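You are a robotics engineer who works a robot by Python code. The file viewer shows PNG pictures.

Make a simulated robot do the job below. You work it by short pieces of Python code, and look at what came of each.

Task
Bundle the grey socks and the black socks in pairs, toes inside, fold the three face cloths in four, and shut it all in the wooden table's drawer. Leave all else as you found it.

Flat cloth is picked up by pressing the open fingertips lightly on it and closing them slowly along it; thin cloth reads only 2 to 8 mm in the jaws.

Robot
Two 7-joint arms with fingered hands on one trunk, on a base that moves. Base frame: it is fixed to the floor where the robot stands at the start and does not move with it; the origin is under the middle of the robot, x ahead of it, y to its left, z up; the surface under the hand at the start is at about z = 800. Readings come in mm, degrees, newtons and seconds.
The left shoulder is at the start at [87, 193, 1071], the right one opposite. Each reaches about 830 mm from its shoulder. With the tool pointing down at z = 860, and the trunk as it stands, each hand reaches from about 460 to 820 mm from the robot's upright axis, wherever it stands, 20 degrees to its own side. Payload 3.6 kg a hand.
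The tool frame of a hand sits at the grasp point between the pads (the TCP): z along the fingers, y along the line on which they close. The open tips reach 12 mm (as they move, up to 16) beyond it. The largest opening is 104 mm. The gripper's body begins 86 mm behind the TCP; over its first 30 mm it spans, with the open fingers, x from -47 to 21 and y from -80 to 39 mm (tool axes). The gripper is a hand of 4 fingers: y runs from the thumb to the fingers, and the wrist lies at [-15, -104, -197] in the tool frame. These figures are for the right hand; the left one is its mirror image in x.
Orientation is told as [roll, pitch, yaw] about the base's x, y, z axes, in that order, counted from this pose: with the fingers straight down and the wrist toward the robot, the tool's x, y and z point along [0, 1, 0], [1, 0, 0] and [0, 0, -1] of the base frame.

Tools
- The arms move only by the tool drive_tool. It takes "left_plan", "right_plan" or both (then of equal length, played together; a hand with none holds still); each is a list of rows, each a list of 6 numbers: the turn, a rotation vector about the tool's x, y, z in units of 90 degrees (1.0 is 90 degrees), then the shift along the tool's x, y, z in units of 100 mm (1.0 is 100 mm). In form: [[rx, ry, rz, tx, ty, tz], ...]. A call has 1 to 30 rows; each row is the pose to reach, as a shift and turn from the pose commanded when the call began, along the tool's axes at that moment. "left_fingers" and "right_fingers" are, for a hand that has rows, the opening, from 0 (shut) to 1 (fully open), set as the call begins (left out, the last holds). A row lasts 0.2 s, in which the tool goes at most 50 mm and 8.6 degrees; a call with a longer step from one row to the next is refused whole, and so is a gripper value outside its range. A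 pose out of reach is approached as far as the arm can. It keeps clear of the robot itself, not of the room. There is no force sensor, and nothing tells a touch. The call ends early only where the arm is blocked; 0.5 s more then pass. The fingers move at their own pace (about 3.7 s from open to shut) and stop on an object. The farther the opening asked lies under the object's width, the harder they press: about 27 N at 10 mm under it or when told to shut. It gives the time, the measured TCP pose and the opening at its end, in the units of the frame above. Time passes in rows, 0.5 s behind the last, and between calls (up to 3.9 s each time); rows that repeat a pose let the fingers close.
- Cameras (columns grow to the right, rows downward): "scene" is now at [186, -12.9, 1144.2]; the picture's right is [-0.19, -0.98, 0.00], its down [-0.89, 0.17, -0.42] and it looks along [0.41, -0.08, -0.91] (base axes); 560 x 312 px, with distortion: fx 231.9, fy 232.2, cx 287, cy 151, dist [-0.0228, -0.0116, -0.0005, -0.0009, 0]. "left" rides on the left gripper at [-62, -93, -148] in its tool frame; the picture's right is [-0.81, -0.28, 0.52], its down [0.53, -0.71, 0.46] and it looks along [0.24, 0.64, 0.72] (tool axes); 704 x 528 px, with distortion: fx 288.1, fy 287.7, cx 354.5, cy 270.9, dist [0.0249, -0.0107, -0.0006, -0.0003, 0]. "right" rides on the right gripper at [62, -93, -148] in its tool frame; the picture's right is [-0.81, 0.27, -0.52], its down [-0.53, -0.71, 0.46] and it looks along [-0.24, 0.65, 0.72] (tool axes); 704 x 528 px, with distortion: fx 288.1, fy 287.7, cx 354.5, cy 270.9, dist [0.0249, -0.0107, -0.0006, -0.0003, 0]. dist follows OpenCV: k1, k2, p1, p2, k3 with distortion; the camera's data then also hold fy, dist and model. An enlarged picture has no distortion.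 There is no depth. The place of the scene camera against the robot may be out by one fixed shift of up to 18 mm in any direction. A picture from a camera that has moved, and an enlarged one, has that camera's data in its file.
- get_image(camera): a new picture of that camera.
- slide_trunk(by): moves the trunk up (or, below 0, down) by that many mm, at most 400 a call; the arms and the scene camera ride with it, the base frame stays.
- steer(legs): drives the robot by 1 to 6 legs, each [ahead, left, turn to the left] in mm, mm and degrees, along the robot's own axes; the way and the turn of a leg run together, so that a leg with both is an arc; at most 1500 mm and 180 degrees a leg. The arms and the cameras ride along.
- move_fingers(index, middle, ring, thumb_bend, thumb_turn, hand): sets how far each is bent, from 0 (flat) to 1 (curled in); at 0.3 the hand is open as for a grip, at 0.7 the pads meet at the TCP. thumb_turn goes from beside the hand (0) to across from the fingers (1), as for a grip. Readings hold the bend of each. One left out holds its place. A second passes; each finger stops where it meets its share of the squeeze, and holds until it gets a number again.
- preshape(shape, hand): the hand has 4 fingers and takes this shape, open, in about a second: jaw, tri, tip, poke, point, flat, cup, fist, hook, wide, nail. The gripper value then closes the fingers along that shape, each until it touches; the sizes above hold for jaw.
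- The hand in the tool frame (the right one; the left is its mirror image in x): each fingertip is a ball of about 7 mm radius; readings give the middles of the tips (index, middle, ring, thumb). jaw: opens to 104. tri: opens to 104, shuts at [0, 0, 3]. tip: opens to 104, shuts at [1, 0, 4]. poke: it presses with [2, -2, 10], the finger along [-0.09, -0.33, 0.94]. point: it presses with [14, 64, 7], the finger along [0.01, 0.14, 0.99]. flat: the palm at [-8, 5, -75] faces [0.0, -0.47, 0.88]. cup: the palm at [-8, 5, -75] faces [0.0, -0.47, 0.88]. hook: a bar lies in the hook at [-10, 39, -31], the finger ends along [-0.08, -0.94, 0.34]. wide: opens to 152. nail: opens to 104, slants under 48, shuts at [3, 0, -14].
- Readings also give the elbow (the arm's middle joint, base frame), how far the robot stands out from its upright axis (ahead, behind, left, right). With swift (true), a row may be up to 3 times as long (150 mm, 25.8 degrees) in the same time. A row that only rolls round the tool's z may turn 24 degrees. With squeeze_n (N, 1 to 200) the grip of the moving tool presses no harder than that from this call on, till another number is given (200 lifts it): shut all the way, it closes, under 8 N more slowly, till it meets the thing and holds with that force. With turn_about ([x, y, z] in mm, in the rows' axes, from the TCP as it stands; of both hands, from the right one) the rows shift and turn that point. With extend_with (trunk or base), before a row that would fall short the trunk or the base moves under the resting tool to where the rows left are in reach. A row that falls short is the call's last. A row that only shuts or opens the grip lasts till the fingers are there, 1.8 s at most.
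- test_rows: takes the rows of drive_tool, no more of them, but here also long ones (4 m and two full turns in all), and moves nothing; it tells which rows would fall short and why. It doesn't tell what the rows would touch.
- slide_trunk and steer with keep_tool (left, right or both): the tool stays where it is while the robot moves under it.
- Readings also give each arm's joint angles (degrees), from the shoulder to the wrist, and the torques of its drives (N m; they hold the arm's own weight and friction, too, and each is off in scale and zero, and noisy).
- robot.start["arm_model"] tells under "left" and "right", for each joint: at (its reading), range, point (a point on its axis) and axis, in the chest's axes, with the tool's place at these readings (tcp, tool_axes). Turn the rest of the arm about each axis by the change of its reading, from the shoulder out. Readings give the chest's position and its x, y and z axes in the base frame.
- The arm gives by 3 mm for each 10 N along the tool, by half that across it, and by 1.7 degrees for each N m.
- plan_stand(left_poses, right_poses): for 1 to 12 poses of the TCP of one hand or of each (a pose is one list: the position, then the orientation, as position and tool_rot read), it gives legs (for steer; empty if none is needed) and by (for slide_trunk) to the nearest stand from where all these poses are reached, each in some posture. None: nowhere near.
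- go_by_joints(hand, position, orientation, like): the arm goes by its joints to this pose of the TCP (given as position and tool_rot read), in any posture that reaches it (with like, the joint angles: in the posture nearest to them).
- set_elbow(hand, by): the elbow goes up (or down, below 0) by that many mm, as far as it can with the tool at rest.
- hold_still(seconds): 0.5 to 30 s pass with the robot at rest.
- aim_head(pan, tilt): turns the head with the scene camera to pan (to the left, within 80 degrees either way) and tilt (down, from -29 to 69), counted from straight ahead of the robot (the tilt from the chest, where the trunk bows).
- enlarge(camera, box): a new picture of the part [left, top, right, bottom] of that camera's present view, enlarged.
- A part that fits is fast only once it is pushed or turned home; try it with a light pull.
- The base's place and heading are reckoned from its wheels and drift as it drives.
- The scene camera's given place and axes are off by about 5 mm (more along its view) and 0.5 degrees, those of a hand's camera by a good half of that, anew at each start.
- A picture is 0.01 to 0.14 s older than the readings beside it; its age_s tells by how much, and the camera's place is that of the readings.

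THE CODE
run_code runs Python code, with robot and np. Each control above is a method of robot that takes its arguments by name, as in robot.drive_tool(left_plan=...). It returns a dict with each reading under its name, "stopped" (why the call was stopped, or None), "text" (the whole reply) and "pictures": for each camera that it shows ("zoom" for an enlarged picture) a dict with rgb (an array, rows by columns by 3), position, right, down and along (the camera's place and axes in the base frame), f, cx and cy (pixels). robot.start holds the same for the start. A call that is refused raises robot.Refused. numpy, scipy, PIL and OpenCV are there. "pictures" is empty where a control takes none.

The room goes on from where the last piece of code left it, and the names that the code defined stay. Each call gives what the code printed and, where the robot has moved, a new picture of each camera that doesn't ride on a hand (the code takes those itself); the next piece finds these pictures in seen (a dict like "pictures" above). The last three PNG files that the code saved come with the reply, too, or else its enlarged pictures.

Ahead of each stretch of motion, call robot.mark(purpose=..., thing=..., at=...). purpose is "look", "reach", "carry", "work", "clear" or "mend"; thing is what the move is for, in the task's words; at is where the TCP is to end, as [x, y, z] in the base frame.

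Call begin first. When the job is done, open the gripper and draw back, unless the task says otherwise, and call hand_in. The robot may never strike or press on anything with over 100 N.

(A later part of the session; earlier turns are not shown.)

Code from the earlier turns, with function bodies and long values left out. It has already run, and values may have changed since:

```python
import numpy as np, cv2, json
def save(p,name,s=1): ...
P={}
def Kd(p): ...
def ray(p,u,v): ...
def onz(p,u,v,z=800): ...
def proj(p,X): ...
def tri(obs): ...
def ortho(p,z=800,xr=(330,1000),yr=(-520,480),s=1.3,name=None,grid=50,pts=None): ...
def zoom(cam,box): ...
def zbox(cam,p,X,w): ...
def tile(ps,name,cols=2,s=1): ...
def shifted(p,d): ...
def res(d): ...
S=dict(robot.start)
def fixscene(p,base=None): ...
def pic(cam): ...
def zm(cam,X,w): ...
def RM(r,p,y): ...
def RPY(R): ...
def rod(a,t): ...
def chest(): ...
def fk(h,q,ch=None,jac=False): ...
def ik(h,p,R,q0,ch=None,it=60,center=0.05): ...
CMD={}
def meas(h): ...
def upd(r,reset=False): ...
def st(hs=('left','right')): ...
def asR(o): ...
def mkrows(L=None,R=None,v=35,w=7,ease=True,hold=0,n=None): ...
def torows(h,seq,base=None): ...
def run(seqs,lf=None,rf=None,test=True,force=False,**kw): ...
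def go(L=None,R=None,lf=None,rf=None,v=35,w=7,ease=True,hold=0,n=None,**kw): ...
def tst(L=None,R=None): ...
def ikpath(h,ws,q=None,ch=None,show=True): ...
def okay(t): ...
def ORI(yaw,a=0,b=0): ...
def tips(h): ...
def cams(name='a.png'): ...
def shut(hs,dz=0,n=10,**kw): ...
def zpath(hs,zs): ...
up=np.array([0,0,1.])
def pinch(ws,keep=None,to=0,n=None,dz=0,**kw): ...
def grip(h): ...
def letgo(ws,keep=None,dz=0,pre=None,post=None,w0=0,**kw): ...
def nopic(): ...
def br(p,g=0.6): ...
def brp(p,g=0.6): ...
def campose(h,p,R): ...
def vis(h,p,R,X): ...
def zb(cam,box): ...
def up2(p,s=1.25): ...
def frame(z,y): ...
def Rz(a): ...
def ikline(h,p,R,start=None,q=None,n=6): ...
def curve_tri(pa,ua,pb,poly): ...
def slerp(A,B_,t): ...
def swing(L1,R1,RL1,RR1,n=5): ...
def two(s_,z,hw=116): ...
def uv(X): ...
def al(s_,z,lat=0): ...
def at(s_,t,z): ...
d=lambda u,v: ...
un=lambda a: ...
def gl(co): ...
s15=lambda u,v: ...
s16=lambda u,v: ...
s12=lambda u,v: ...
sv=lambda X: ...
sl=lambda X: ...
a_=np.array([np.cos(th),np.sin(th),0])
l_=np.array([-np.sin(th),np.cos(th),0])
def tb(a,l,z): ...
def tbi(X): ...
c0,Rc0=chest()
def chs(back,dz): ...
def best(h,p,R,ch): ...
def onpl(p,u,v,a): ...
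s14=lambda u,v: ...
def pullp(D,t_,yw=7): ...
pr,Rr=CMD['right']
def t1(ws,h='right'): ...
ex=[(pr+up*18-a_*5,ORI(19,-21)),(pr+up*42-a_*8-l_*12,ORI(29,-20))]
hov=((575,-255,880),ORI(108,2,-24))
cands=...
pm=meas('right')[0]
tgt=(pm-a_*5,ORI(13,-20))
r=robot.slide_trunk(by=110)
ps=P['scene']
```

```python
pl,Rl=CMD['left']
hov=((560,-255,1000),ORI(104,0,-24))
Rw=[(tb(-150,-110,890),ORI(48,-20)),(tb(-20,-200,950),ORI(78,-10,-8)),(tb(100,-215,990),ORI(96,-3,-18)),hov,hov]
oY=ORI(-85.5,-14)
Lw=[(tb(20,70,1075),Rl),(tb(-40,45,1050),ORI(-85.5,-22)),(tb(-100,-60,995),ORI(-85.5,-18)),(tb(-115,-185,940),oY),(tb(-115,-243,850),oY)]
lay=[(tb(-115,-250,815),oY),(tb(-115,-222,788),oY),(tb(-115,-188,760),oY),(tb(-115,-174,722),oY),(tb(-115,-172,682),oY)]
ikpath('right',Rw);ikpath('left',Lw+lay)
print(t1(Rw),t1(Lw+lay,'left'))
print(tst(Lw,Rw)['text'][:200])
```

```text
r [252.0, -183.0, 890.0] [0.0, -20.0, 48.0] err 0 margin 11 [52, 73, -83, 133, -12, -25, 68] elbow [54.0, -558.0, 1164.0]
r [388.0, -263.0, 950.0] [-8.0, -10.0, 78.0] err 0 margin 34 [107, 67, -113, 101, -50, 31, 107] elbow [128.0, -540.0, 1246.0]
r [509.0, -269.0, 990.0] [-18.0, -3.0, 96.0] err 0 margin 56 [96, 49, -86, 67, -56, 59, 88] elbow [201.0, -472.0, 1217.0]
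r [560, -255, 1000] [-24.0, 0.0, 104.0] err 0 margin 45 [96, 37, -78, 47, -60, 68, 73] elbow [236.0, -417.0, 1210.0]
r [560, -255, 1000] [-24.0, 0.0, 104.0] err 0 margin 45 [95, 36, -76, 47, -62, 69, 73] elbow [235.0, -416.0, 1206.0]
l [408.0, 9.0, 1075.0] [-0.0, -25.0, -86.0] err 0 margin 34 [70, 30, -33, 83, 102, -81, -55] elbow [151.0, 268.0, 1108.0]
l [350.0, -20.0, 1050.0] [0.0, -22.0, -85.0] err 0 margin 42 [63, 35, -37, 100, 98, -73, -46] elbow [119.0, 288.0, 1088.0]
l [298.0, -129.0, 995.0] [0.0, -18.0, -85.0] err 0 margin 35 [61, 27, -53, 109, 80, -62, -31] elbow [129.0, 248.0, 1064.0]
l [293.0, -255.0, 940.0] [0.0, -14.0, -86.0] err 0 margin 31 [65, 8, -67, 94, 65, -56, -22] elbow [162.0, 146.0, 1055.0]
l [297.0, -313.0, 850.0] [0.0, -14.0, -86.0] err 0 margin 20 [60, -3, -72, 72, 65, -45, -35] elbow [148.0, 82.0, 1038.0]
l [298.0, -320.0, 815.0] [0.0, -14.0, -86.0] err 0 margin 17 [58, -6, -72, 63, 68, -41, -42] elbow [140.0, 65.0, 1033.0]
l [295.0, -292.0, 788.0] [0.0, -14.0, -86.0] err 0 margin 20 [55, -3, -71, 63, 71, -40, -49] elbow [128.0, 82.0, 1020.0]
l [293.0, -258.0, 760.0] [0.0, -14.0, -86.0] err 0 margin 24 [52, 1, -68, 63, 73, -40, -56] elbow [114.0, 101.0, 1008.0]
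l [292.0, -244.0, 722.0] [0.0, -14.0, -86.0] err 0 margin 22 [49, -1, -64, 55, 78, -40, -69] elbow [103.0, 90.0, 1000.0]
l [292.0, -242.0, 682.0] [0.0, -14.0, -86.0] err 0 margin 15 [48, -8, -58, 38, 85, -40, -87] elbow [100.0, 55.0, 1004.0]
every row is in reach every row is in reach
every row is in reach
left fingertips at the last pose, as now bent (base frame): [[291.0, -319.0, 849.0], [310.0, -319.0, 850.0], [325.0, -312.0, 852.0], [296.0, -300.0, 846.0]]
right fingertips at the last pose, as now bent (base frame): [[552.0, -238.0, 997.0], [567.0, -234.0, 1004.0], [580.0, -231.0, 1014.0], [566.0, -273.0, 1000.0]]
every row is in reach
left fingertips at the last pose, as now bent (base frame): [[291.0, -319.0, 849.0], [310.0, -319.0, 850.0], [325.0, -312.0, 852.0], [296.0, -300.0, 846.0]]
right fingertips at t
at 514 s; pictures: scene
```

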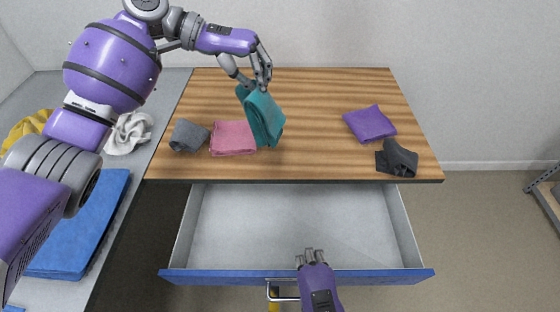

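```python
for c_ in ([(tb(-130,-30,860),ORI(22,-22)),(tb(10,-90,915),ORI(52,-12,-4)),(tb(110,-170,970),ORI(85,-4,-16)),hov],
           [(tb(-130,-20,860),ORI(30,-12)),(tb(0,-60,915),ORI(62,-4,-2)),(tb(110,-150,970),ORI(90,0,-14)),hov]):
    sq=mkrows(R=c_)['right'];ikpath('right',sq[::3]+sq[-1:]);print(t1(c_))
```

```text
r [161.0, -102.0, 833.0] [-1.0, -28.0, 15.0] err 0 margin 18 [10, 37, -75, 126, -62, -70, 81] elbow [-53.0, -443.0, 996.0]
r [254.0, -102.0, 856.0] [-0.0, -23.0, 21.0] err 0 margin 15 [21, 39, -62, 129, -31, -60, 65] elbow [4.0, -451.0, 1005.0]
r [350.0, -123.0, 890.0] [-3.0, -17.0, 39.0] err 0 margin 23 [46, 48, -61, 121, 12, -46, 42] elbow [98.0, -481.0, 1069.0]
r [431.0, -162.0, 925.0] [-6.0, -11.0, 58.0] err 0 margin 42 [72, 52, -72, 102, 64, -35, -5] elbow [157.0, -489.0, 1142.0]
r [495.0, -208.0, 958.0] [-14.0, -6.0, 78.0] err 0 margin 63 [76, 46, -61, 81, 93, -52, -56] elbow [184.0, -464.0, 1147.0]
r [544.0, -243.0, 988.0] [-21.0, -2.0, 97.0] err 0 margin 43 [81, 36, -50, 58, 95, -72, -90] elbow [218.0, -420.0, 1156.0]
r [560.0, -255.0, 1000.0] [-24.0, 0.0, 104.0] err 0 margin 36 [84, 31, -45, 47, 93, -79, -104] elbow [233.0, -399.0, 1167.0]
every row is in reach
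r [161.0, -99.0, 833.0] [-2.0, -27.0, 16.0] err 0 margin 17 [11, 37, -75, 127, -60, -70, 80] elbow [-49.0, -443.0, 996.0]
r [253.0, -92.0, 856.0] [-0.0, -14.0, 28.0] err 0 margin 14 [30, 40, -63, 130, -11, -64, 54] elbow [43.0, -450.0, 1014.0]
r [339.0, -103.0, 889.0] [-2.0, -8.0, 48.0] err 0 margin 26 [55, 45, -64, 118, 32, -52, 27] elbow [129.0, -464.0, 1076.0]
r [420.0, -132.0, 925.0] [-4.0, -4.0, 67.0] err 0 margin 47 [72, 44, -67, 97, 72, -50, -18] elbow [181.0, -454.0, 1128.0]
r [499.0, -190.0, 962.0] [-12.0, -1.0, 86.0] err 0 margin 51 [78, 38, -58, 74, 90, -64, -62] elbow [208.0, -429.0, 1145.0]
r [554.0, -246.0, 995.0] [-22.0, -0.0, 102.0] err 0 margin 38 [83, 33, -48, 51, 94, -77, -98] elbow [229.0, -404.0, 1164.0]
r [560.0, -255.0, 1000.0] [-24.0, 0.0, 104.0] err 0 margin 36 [84, 31, -45, 47, 92, -79, -103] elbow [233.0, -398.0, 1166.0]
every row is in reach
at 514 s; pictures: scene
```

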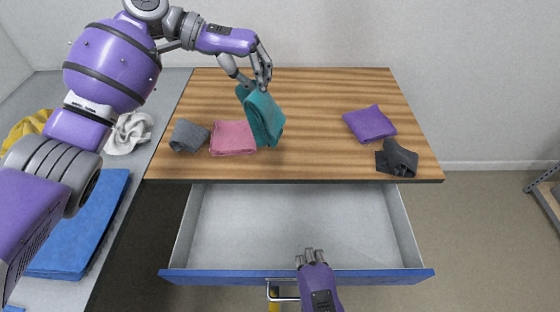

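```python
Rw=[(tb(-130,-30,860),ORI(30,-12)),(tb(0,-85,915),ORI(62,-4,-2)),(tb(110,-165,970),ORI(90,0,-14)),hov,hov,hov]
Lw=[(pl,Rl),(tb(35,78,1082),Rl),(tb(-25,65,1060),ORI(-85.5,-23)),(tb(-95,-40,1005),ORI(-85.5,-18)),(tb(-115,-180,940),oY),(tb(-115,-243,850),oY)]
robot.mark(purpose='carry',thing='folded teal face cloth, into the drawer',at=tb(-115,-172,680).round().tolist())
go(L=Lw,R=Rw,rf=35,v=36);st();grip('left')
for c in ['scene','left','right']: pic(c)
save(P['scene'],'s.png',2);save(P['left'],'l.png',1.2);save(P['right'],'r.png',1.1)
```

```text
L [297.3, -313.8, 853.1] [-0.1, -14.3, -85.6] w 0.0 cmd [ 297.  -313.1  850. ] q [59, -3, -70, 72, 65, -46, -36]
R [560.5, -254.9, 1002.8] [-24.4, -0.1, 103.9] w 35.8 cmd [ 560. -255. 1000.] q [98, 37, -84, 48, 125, -66, -108]
left w 0.0 gap i/m [6.3 8.7] [[-7.7, 3.3, 3.6], [11.5, 3.9, 4.5], [27.5, 0.0, 0.9], [-0.2, -15.5, 4.4]] z 853.1 cmd z 850.0
at 520 s; pictures: scene, s.png, l.png, r.png
```

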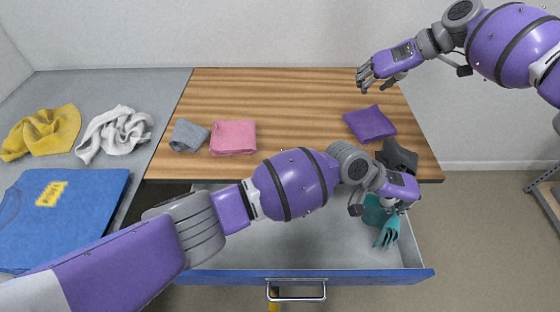

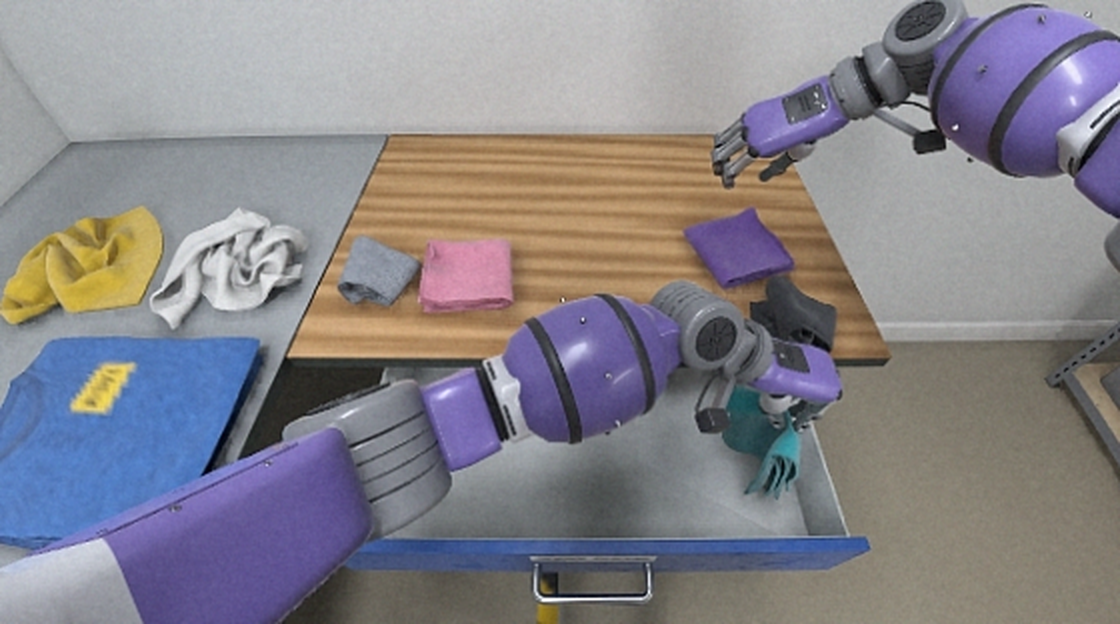

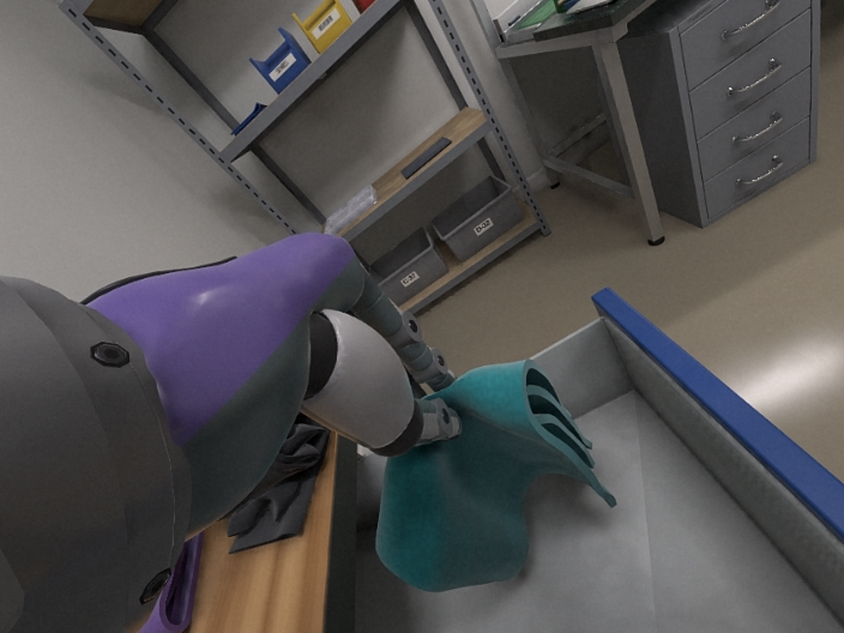

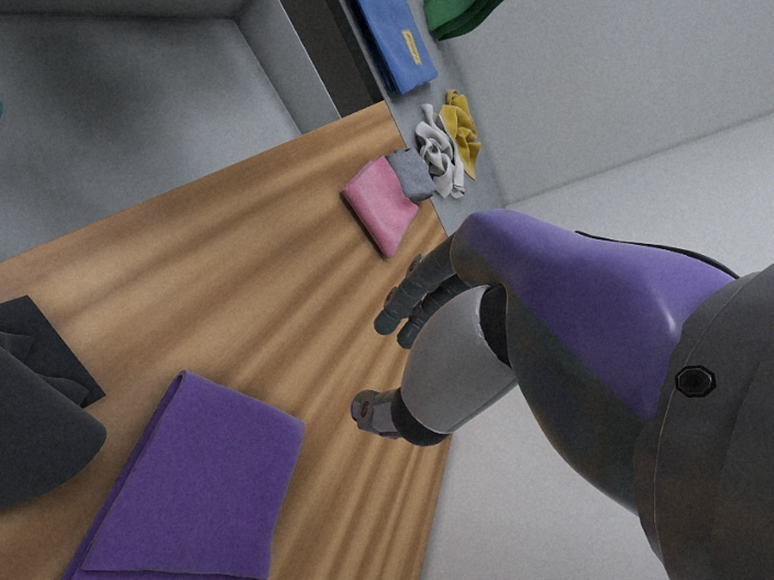

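```python
oY2=ORI(-85.5,-20)
lay=[(tb(-115,-254,822),ORI(-85.5,-22)),(tb(-115,-232,800),ORI(-85.5,-26)),(tb(-115,-195,780),ORI(-85.5,-26)),(tb(-115,-158,752),oY2)]
go(L=lay,v=20);st();grip('left')
for c in ['scene','left']: pic(c)
save(zm('scene',tb(-115,-220,690),130),'s.png',1.5);save(P['left'],'l.png',1.3)
```

```text
L [291.3, -229.3, 754.9] [0.0, -20.3, -85.4] w 0.0 cmd [ 290.5 -228.4  752. ] q [53, 8, -73, 65, 93, -34, -70]
R [560.5, -254.7, 1002.8] [-24.4, -0.1, 104.0] w 35.8 cmd [ 560. -255. 1000.] q [98, 37, -84, 48, 125, -66, -108]
left w 0.0 gap i/m [ 6.4 10.7] [[-6.9, 3.5, 3.7], [12.3, 5.2, 5.6], [27.5, 0.0, 0.9], [-0.4, -15.8, 3.2]] z 754.9 cmd z 752.0
at 522 s; pictures: scene, s.png, l.png
```

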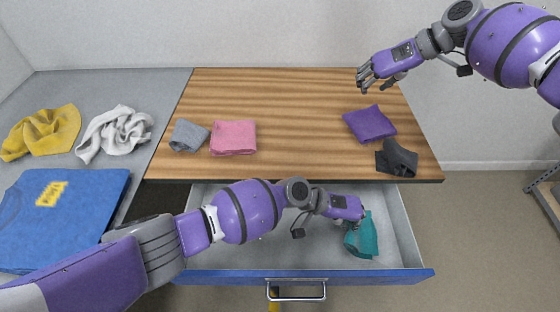

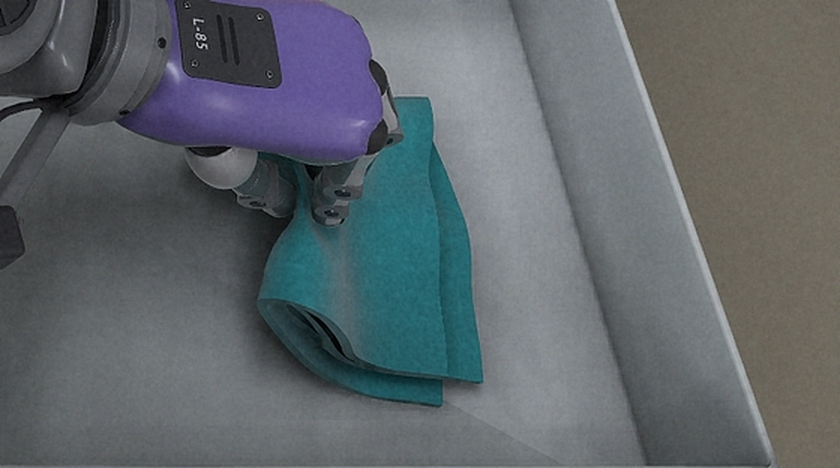

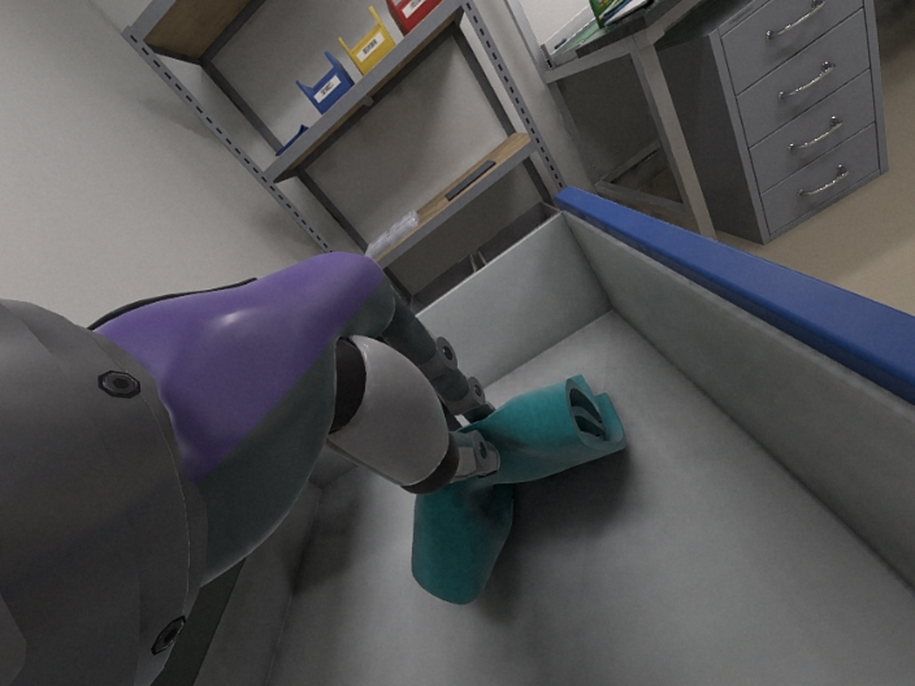

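```python
go(L=[(tb(-115,-158,715),ORI(-85.5,-15)),(tb(-115,-166,679),ORI(-85.5,-12))],v=16);st();grip('left')
for c in ['scene','left']: pic(c)
zs=zm('scene',tb(-115,-220,680),130);save(zs,'s.png',1.5);save(P['left'],'l.png',1.3)
```

```text
L [292.4, -239.3, 688.2] [0.4, -12.8, -85.7] w 0.0 cmd [ 291.1 -236.3  679. ] q [54, -4, -77, 42, 99, -33, -81]
R [559.5, -254.1, 1002.8] [-24.4, -0.1, 104.0] w 35.8 cmd [ 560. -255. 1000.] q [98, 37, -84, 48, 125, -66, -108]
left w 0.0 gap i/m [6.5 6.9] [[-6.9, 2.8, 3.9], [9.1, 2.6, 3.7], [28.2, -0.4, -0.4], [0.3, -16.4, 3.9]] z 688.2 cmd z 679.0
at 524 s; pictures: scene, s.png, l.png
```

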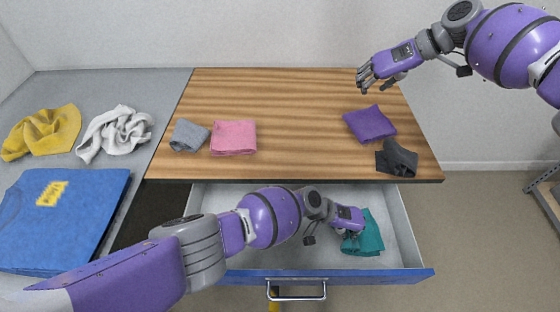

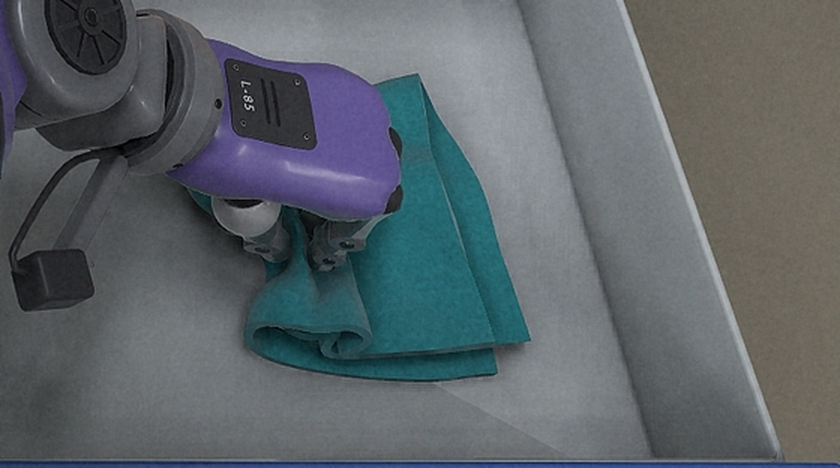

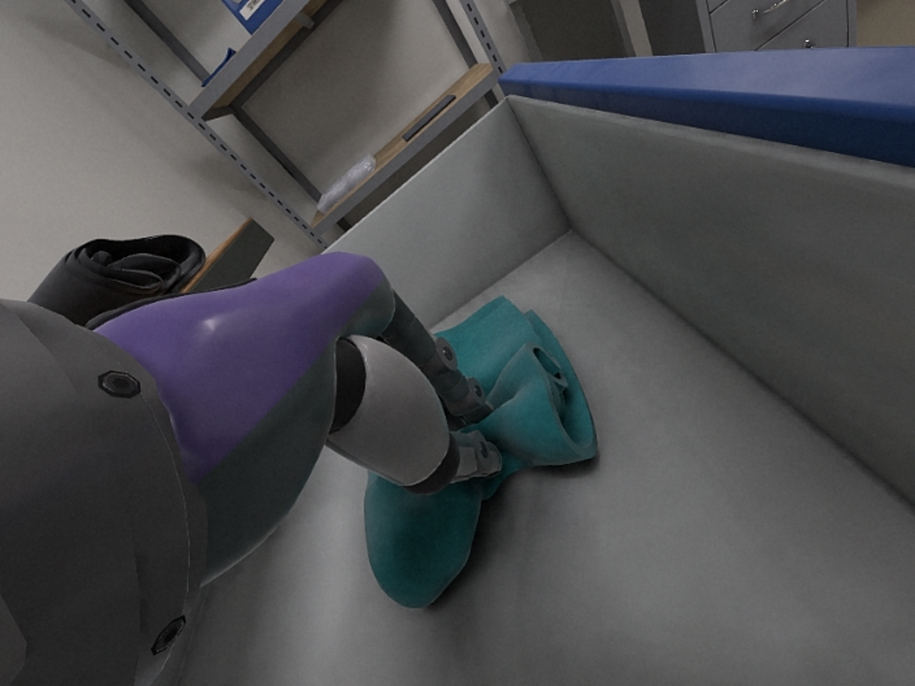

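```python
print([tbi(onz(zs,*s15(*q),z)) for q,z in[((530,341),672),((496,374),662),((418,74),672),((245,335),675)]])
go(L=[(tb(-115,-160,700),ORI(-85.5,-12)),(tb(-115,-138,702),ORI(-85.5,-10)),(tb(-115,-122,688),ORI(-85.5,-8))],v=14);st();grip('left')
for c in ['scene','left']: pic(c)
zs=zm('scene',tb(-115,-200,680),130);save(zs,'s.png',1.5);save(P['left'],'l.png',1.3)
```

```text
[array([-161.8, -264.4,  672. ]), array([-173.6, -248.9,  662. ]), array([ -29.1, -241.3,  672. ]), array([-161.4, -132.5,  675. ])]
L [288.5, -193.8, 691.6] [0.2, -8.2, -85.5] w 0.0 cmd [ 287.7 -192.5  688. ] q [58, 6, -86, 56, 93, -30, -65]
R [560.5, -254.8, 1003.1] [-24.5, -0.1, 104.0] w 35.8 cmd [ 560. -255. 1000.] q [98, 37, -84, 48, 125, -66, -108]
left w 0.0 gap i/m [6.5 8.6] [[-6.9, 2.8, 3.9], [9.3, 4.3, 4.4], [28.0, -0.6, 0.2], [0.3, -16.4, 3.9]] z 691.6 cmd z 688.0
at 526 s; pictures: scene, s.png, l.png
```

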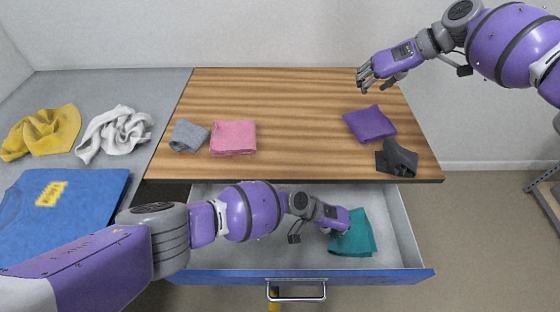

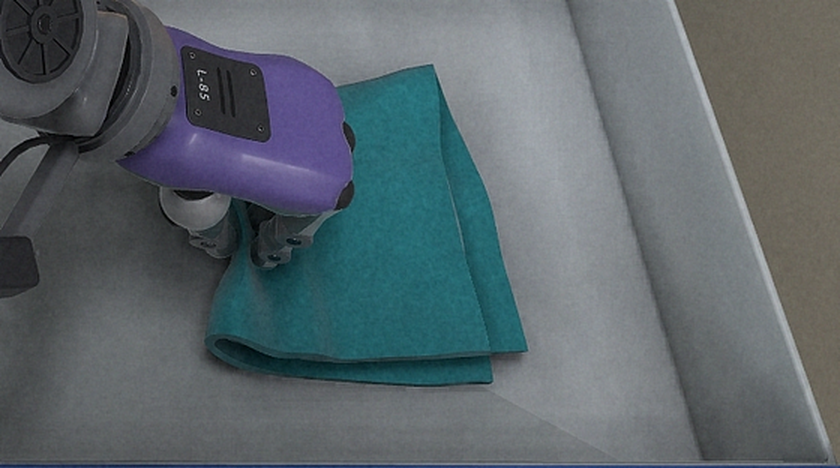

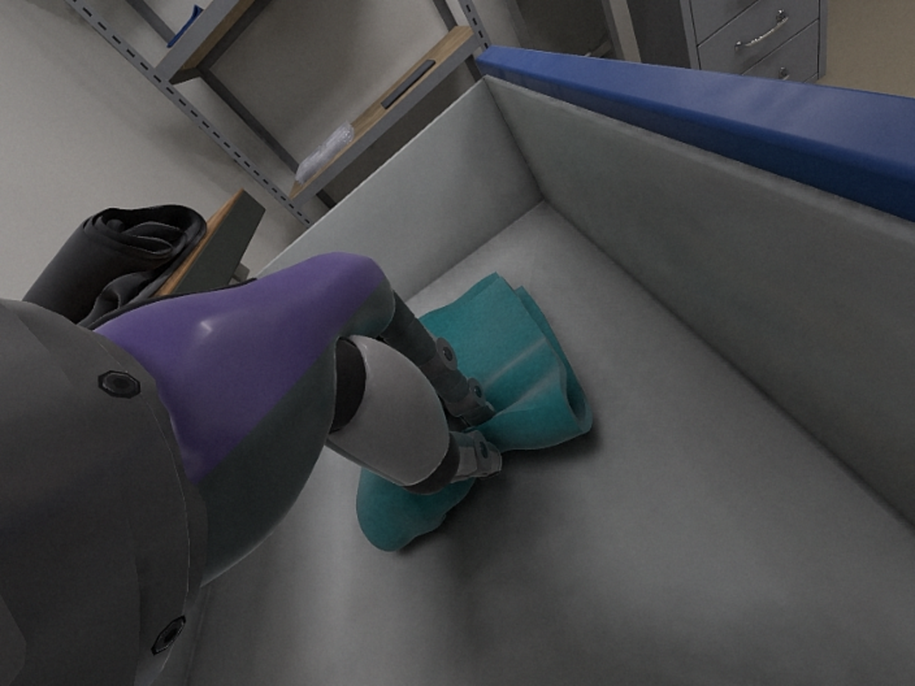

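```python
robot.mark(purpose='clear',thing='folded teal face cloth',at=tb(-110,-110,760).round().tolist())
oZ=ORI(-85.5,-12)
letgo({'left':30},keep={'left':0.6},dz=-4,post=dict(L=[(tb(-115,-100,705),oZ),(tb(-112,-100,765),oZ)],v=20));st()
for c in ['scene','left']: pic(c)
zs=zm('scene',tb(-115,-180,680),130);save(zs,'s.png',1.5);zl=zm('left',tb(-105,-165,670),380);save(zl,'l.png',1.3)
```

```text
L [289.4, -170.7, 767.0] [-0.1, -12.3, -85.3] w 31.9 cmd [ 289.  -170.3  765. ] q [64, 18, -87, 78, 89, -30, -52]
R [560.5, -254.7, 1002.7] [-24.4, -0.1, 104.0] w 35.8 cmd [ 560. -255. 1000.] q [98, 37, -84, 48, 125, -66, -108]
at 529 s; pictures: scene, s.png, l.png
```

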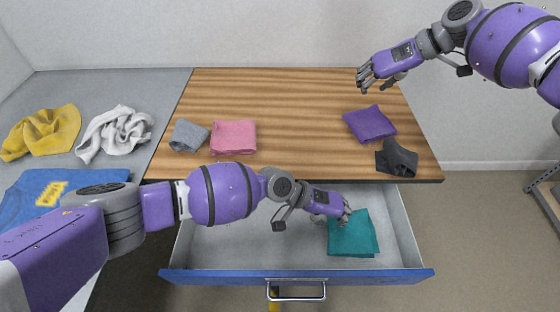

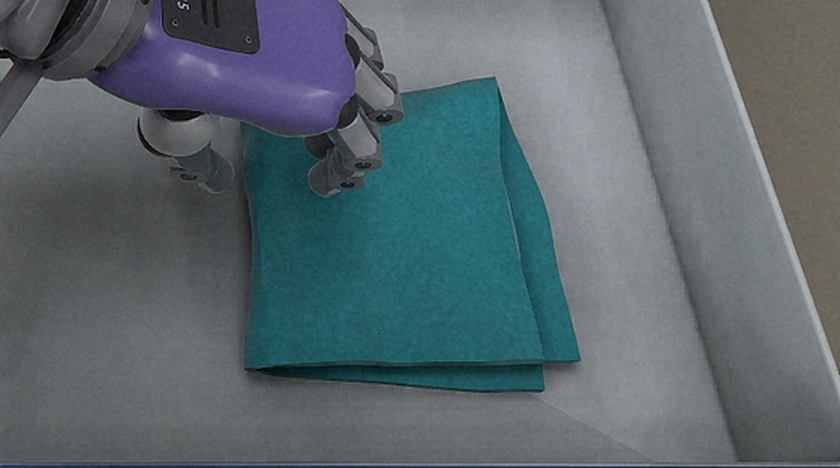

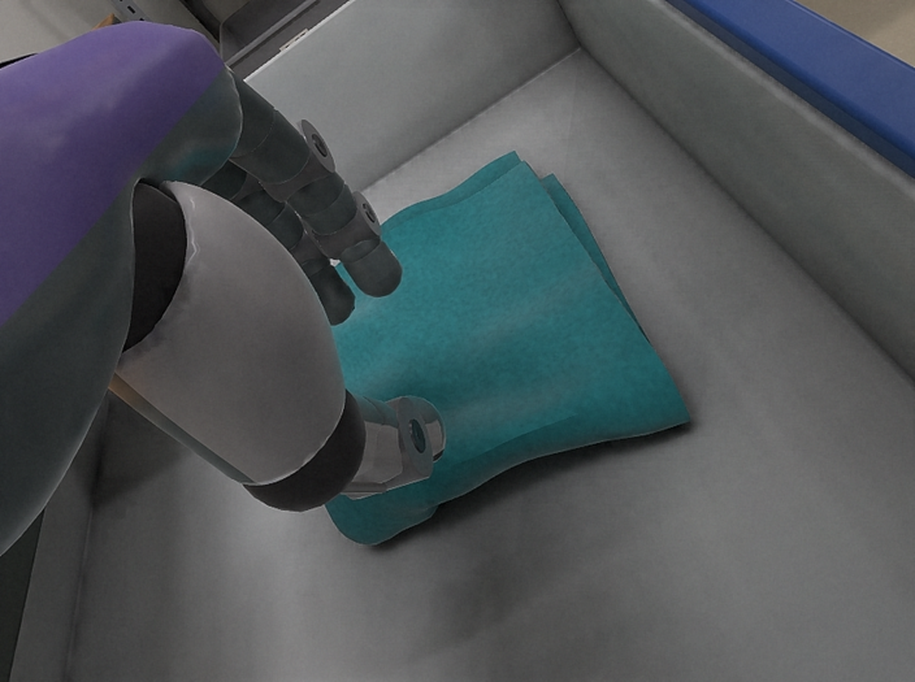

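```python
pic('right');print(tbi(P['right']['position']))
print(proj(P['right'],np.array([tb(-35,-100,670),tb(-35,-230,670),tb(-170,-100,670)])))
save(P['right'],'r.png',1.2)
zl2=zm('left',tb(-70,-105,668),170);save(zl2,'l2.png',1.3)
zs2=zm('scene',tb(-100,-170,675),75);save(zs2,'s2.png',1.6)
for nm,a,b in [('L1 near corner',(526,163),(541,360)),('L2 near corner',(516,152),(579,360)),('L4 near corner',(554,175),(543,390)),('crease near',(689,421),(246,367))]:
    X,e=tri([(zl,*d(*a)),(zs,*s15(*b))]);print(nm,tbi(X),e)
```

```text
[  51.8 -316.5 1111.9]
[[100.42215916 183.80086618]
 [-35.33509074 235.5993422 ]
 [ -1.56316413  70.81887176]]
L1 near corner [-168.8 -227.5  680.2] [2.9, 2.9]
L2 near corner [-166.9 -247.2  673.1] [2.5, 2.5]
L4 near corner [-176.2 -232.7  660.1] [2.8, 2.8]
crease near [-168.4  -97.9  658.3] [1.7, 1.7]
at 529 s; pictures: r.png, l2.png, s2.png
```

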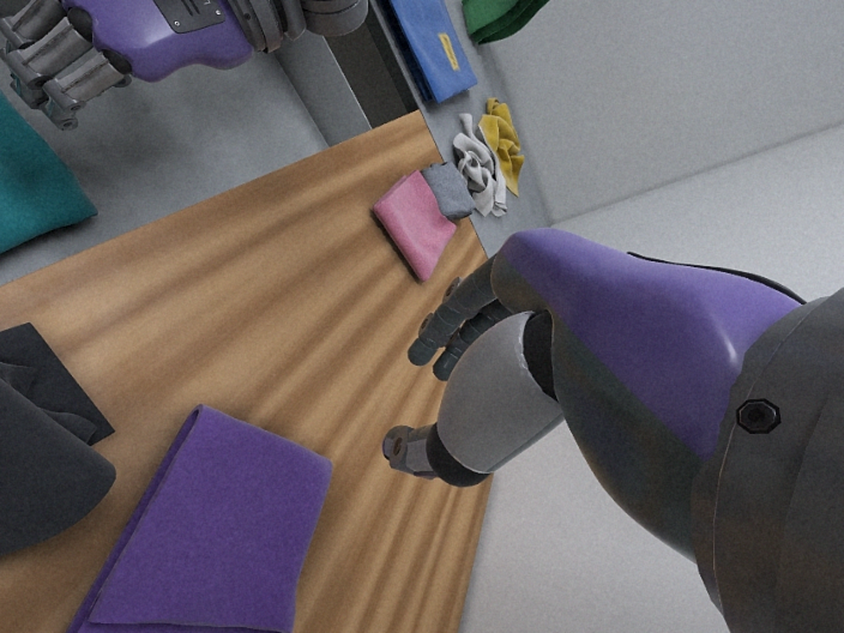

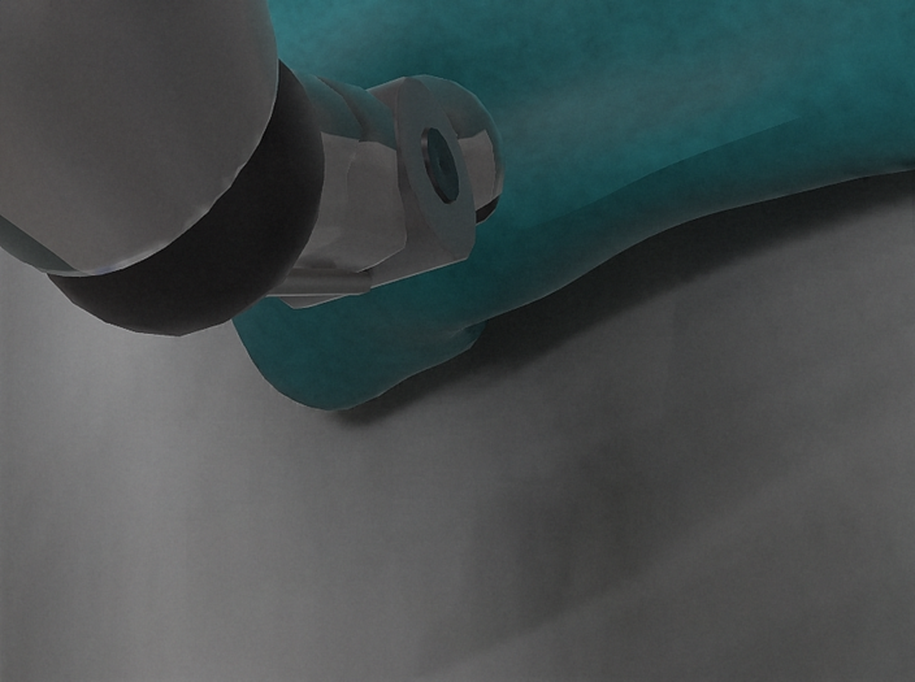

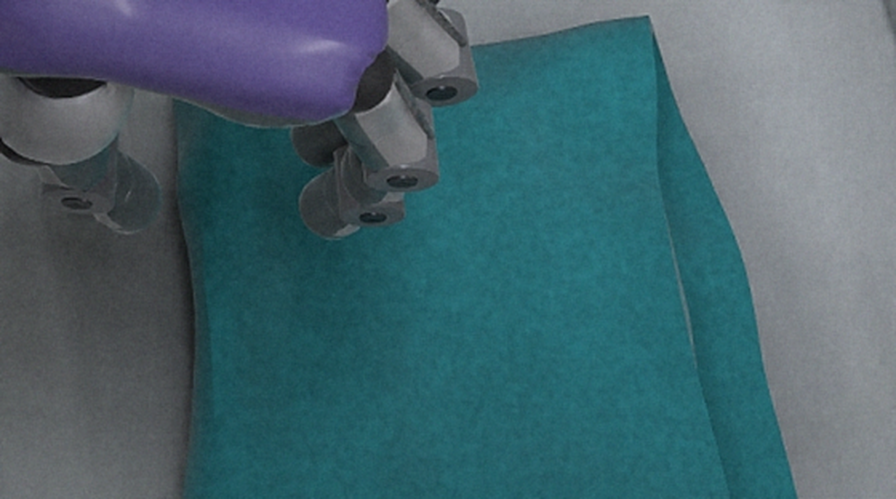

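```python
zr=zb('right',[0,90,140,230]);save(brp(zr) if 'brp' in globals() else zr,'r.png',1.4)
print([tbi(onz(P['right'],*s12(*q),672)) for q in[(96,213),(45,230),(0,253),(55,160),(0,92)]])
print([tbi(onz(zl2,*d(*q),662)) for q in[(330,408),(480,335),(680,222),(900,172)]])
```

```text
[array([ -48.3, -114.2,  672. ]), array([ -48.7, -158.5,  672. ]), array([ -43.7, -195.9,  672. ]), array([-101.2, -108.3,  672. ]), array([-163.2, -104. ,  672. ])]
[array([ -40.6, -108.9,  662. ]), array([ -71.3, -108.5,  662. ]), array([-110.3, -110.4,  662. ]), array([-145.3, -101.7,  662. ])]
at 529 s; pictures: r.png
```

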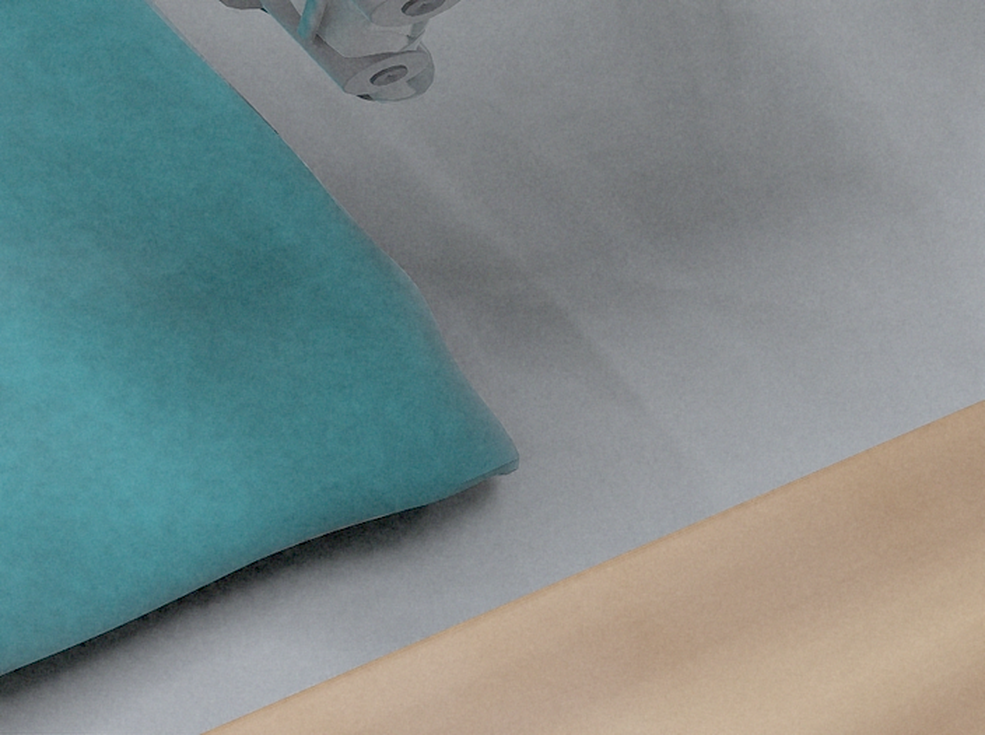

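```python
poly=[s16(*q) for q in [(300,58),(470,43),(540,33),(600,22),(650,17)]]
for q in [(440,500),(300,543),(150,610),(5,675)]:
    X,e=curve_tri(zr,s14(*q),zs2,poly);print('far edge',tbi(X),e)
print('far-left corner',[(tbi(X),e) for X,e in [tri([(zr,*s14(519,465)),(zl2,*d(318,408))])]])
poly=[d(*q) for q in [(235,320),(270,380),(330,409),(400,380),(470,345),(483,325),(540,295),(620,250),(700,215),(800,188),(910,170)]]
for q in [(470,395),(425,300),(370,240),(280,135),(200,50)]:
    X,e=curve_tri(zr,s14(*q),zl2,poly);print('crease',tbi(X),e)
```

```text
far edge [ -45.4 -136.5  679.2] 2.3
far edge [ -44.9 -161.1  679.9] 0.1
far edge [ -42.3 -188.6  680.5] 0.1
far edge [ -39.5 -212.9  683.9] 0.1
far-left corner [(array([ -44.9, -108.9,  667.5]), [3.9, 3.9])]
crease [ -65.6 -106.9  663.4] 0.1
crease [ -83.6 -104.   672.5] 0.0
crease [ -97.3 -104.2  673. ] 0.1
crease [-120.7 -103.   672.6] 0.0
crease [-140.9 -100.8  667.1] 0.1
at 529 s; pictures: none, as the robot has not moved
```

```python
oS=ORI(-85.5,-4)
Lw=[(tb(-112,-160,725),ORI(-85.5,-8)),(tb(-112,-180,692),oS),(tb(-112,-182,677),oS)]
sl_=[(tb(-112,-238,677),oS)]
ikpath('left',Lw+sl_);print(t1(Lw+sl_,'left'))
```

```text
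l [294.0, -230.0, 725.0] [-0.0, -8.0, -85.0] err 0 margin 25 [56, 2, -77, 58, 77, -37, -55] elbow [127.0, 106.0, 1018.0]
l [295.0, -250.0, 692.0] [-0.0, -4.0, -86.0] err 0 margin 14 [54, -9, -72, 41, 74, -38, -63] elbow [121.0, 48.0, 1021.0]
l [295.0, -252.0, 677.0] [-0.0, -4.0, -86.0] err 0 margin 10 [53, -13, -68, 31, 77, -38, -72] elbow [117.0, 25.0, 1025.0]
l [300.0, -308.0, 677.0] [-0.0, -4.0, -86.0] err 125 margin 1 [57, -22, -65, 3, 89, -33, -89] elbow [127.0, -18.0, 1053.0]
left hand would fall short: row 4 (row 4: joint 2 at its end (1 is at the shoulder); short by 34.0 mm and 0.0 degrees; the last pose is in reach with the trunk moved by -
at 529 s; pictures: scene
```

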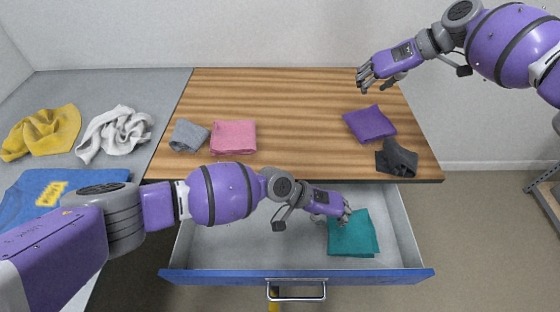

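```python
chp=(c0+np.array([-95.2-124.1,-88.2+69.8,0]),Rc0)
poses=[('slide','left',tb(-112,-238,677),oS),('purple R','right',(600,-256,816),ORI(111,6,-24)),('purple R end','right',(606,-272,816),ORI(111,6,-24)),
('pink L','left',(522,80,816),ORI(-88,6,10)),('pink R','right',(522,90,816),ORI(92,-12,-20)),('grey L','left',(505,275,812),ORI(-86,0,18)),('black R','right',(475,-385,812),ORI(94,0,-10)),
('lay purple','right',tb(-115,-30,680),ORI(94,4,-10)),('lay purple top','right',tb(-115,-140,820),ORI(94,10,-10)),('lay pink','left',tb(-115,180,680),ORI(-86,4,10)),('lay pink top','left',tb(-115,270,820),ORI(-86,10,10)),
('roll back L','left',tb(-60,70,672),ORI(-86,0,18)),('roll front R','right',tb(-175,70,672),ORI(94,0,-5))]
for nm,h,p,R in poses: print('%-14s'%nm,best(h,p,R,chp))
```

```text
slide          err   0 m 17 q [71, -6, -78, 69, 56, -47, -26] el [-206, 143, 912]
purple R       err   0 m 30 q [95, 23, -39, 32, 82, -81, -120] el [-135, -284, 1037]
purple R end   err   0 m 18 q [100, 20, -37, 20, 79, -81, -128] el [-123, -270, 1058]
pink L         err   0 m 42 q [93, 26, -59, 60, 86, -73, -74] el [-146, 319, 1023]
pink R         err   0 m 28 q [88, 5, -61, 59, 75, -45, -58] el [-140, -184, 986]
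grey L         err   0 m 37 q [86, 41, -43, 49, 95, -78, -104] el [-194, 393, 1020]
black R        err   0 m 35 q [77, 54, -43, 68, 102, -80, -93] el [-252, -423, 1022]
lay purple     err   0 m 32 q [62, 42, -71, 112, 51, -51, -31] el [-272, -370, 933]
lay purple top err   0 m 12 q [75, 65, -63, 132, 72, -63, -32] el [-291, -452, 1039]
lay pink       err   0 m 32 q [36, 50, -35, 112, 67, -59, -63] el [-369, 432, 931]
lay pink top   err   0 m 19 q [36, 72, -18, 125, 86, -67, -59] el [-375, 498, 1041]
roll back L    err   0 m 40 q [45, 34, -44, 104, 54, -54, -59] el [-325, 362, 885]
roll front R   err   0 m 33 q [59, 29, -76, 111, 41, -53, -18] el [-269, -308, 892]
at 529 s; pictures: none, as the robot has not moved
```

```python
robot.mark(purpose='reach',thing='folded teal face cloth, make room in the drawer',at=tb(-112,-182,679).round().tolist())
r=robot.slide_trunk(by=-130,keep_tool='both');upd(r,True);print(r['stopped'],S['chest position']);st()
print(t1(Lw+sl_,'left'))
go(L=[Lw[0],Lw[1],(tb(-112,-182,678.5),oS)],v=20);st();print([tbi(t_) for t_ in tips('left')])
for c in ['scene','left']: pic(c)
save(P['scene'],'s.png',2);save(P['left'],'l.png',1.2)
```

```text
None [-35.0, -81.9, 1132.7]
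L [290.2, -170.8, 768.7] [0.0, -12.3, -85.3] w 31.9 cmd [ 290.2 -170.8  768.7] q [84, 27, -82, 108, 68, -43, -16]
R [560.4, -255.2, 1004.7] [-24.5, -0.1, 104.0] w 35.8 cmd [ 560.4 -255.2 1004.7] q [124, 47, -81, 66, 121, -74, -90]
every row is in reach
L [294.4, -253.8, 683.2] [0.4, -4.3, -85.7] w 32.2 cmd [ 295.3 -252.1  678.5] q [80, 6, -87, 84, 60, -44, -16]
R [559.7, -254.6, 1003.7] [-24.5, -0.1, 104.0] w 35.8 cmd [ 560.4 -255.2 1004.7] q [124, 47, -81, 66, 121, -73, -90]
[array([-118.7, -204.3,  681.6]), array([-101.8, -204.6,  681.1]), array([ -86.1, -204.9,  684.8]), array([-113.2, -160.1,  678.6])]
at 534 s; pictures: scene, s.png, l.png
```

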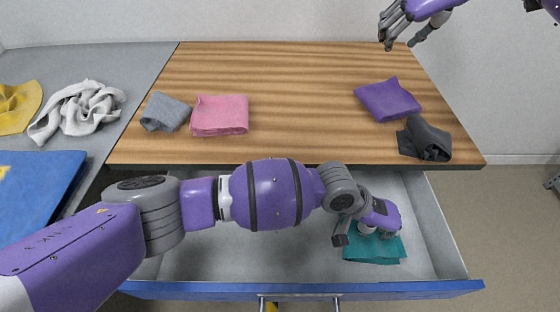

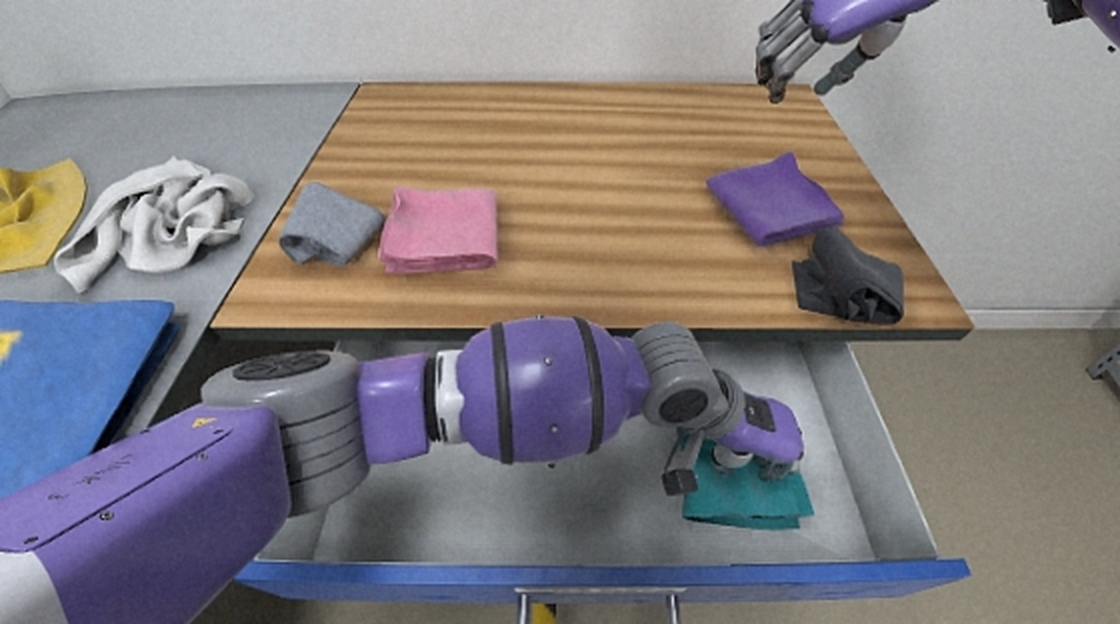

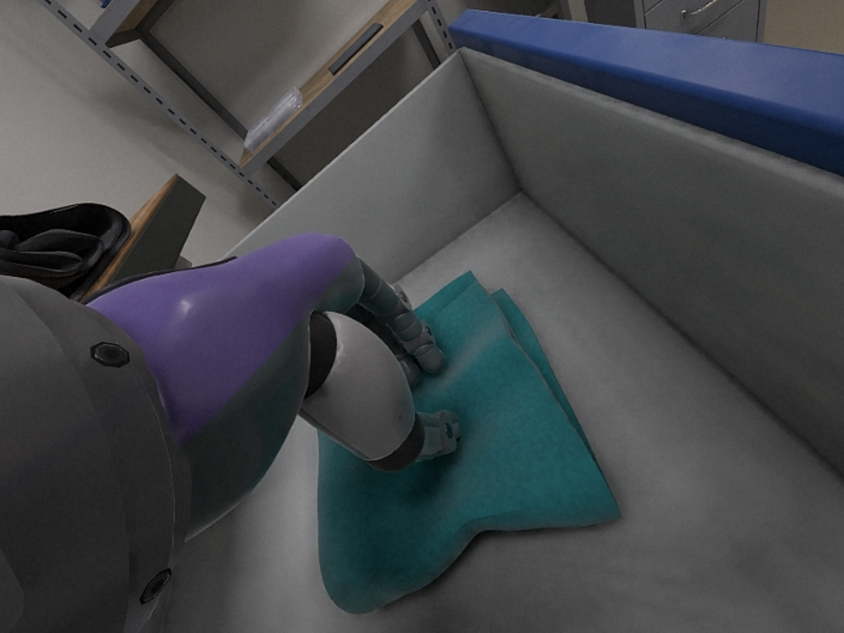

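```python
robot.mark(purpose='work',thing='folded teal face cloth, slide it to the drawer wall',at=tb(-112,-238,682).round().tolist())
go(L=[(tb(-112,-190,681),oS),(tb(-112,-238,681),oS)],v=12);st()
robot.mark(purpose='clear',thing='folded teal face cloth',at=tb(-110,-170,790).round().tolist())
go(L=[(tb(-112,-234,705),oS),(tb(-110,-170,790),ORI(-85.5,-8))],v=25);st()
for c in ['scene','left']: pic(c)
zs=zm('scene',tb(-115,-220,680),140);save(zs,'s.png',1.5);zl=zm('left',tb(-105,-225,670),340);save(zl,'l.png',1.3)
```

```text
L [298.7, -308.8, 684.3] [0.1, -3.8, -85.8] w 22.6 cmd [ 299.6 -307.9  681. ] q [81, -5, -88, 73, 61, -44, -16]
R [559.9, -254.8, 1003.6] [-24.4, -0.1, 104.0] w 35.8 cmd [ 560.4 -255.2 1004.7] q [124, 47, -81, 66, 121, -73, -90]
L [295.6, -240.2, 789.3] [0.2, -8.1, -85.6] w 26.4 cmd [ 296.4 -239.9  790. ] q [88, 12, -82, 101, 63, -51, -7]
R [560.3, -255.3, 1003.4] [-24.4, -0.1, 104.0] w 35.8 cmd [ 560.4 -255.2 1004.7] q [124, 47, -81, 66, 121, -73, -90]
at 538 s; pictures: scene, s.png, l.png
```

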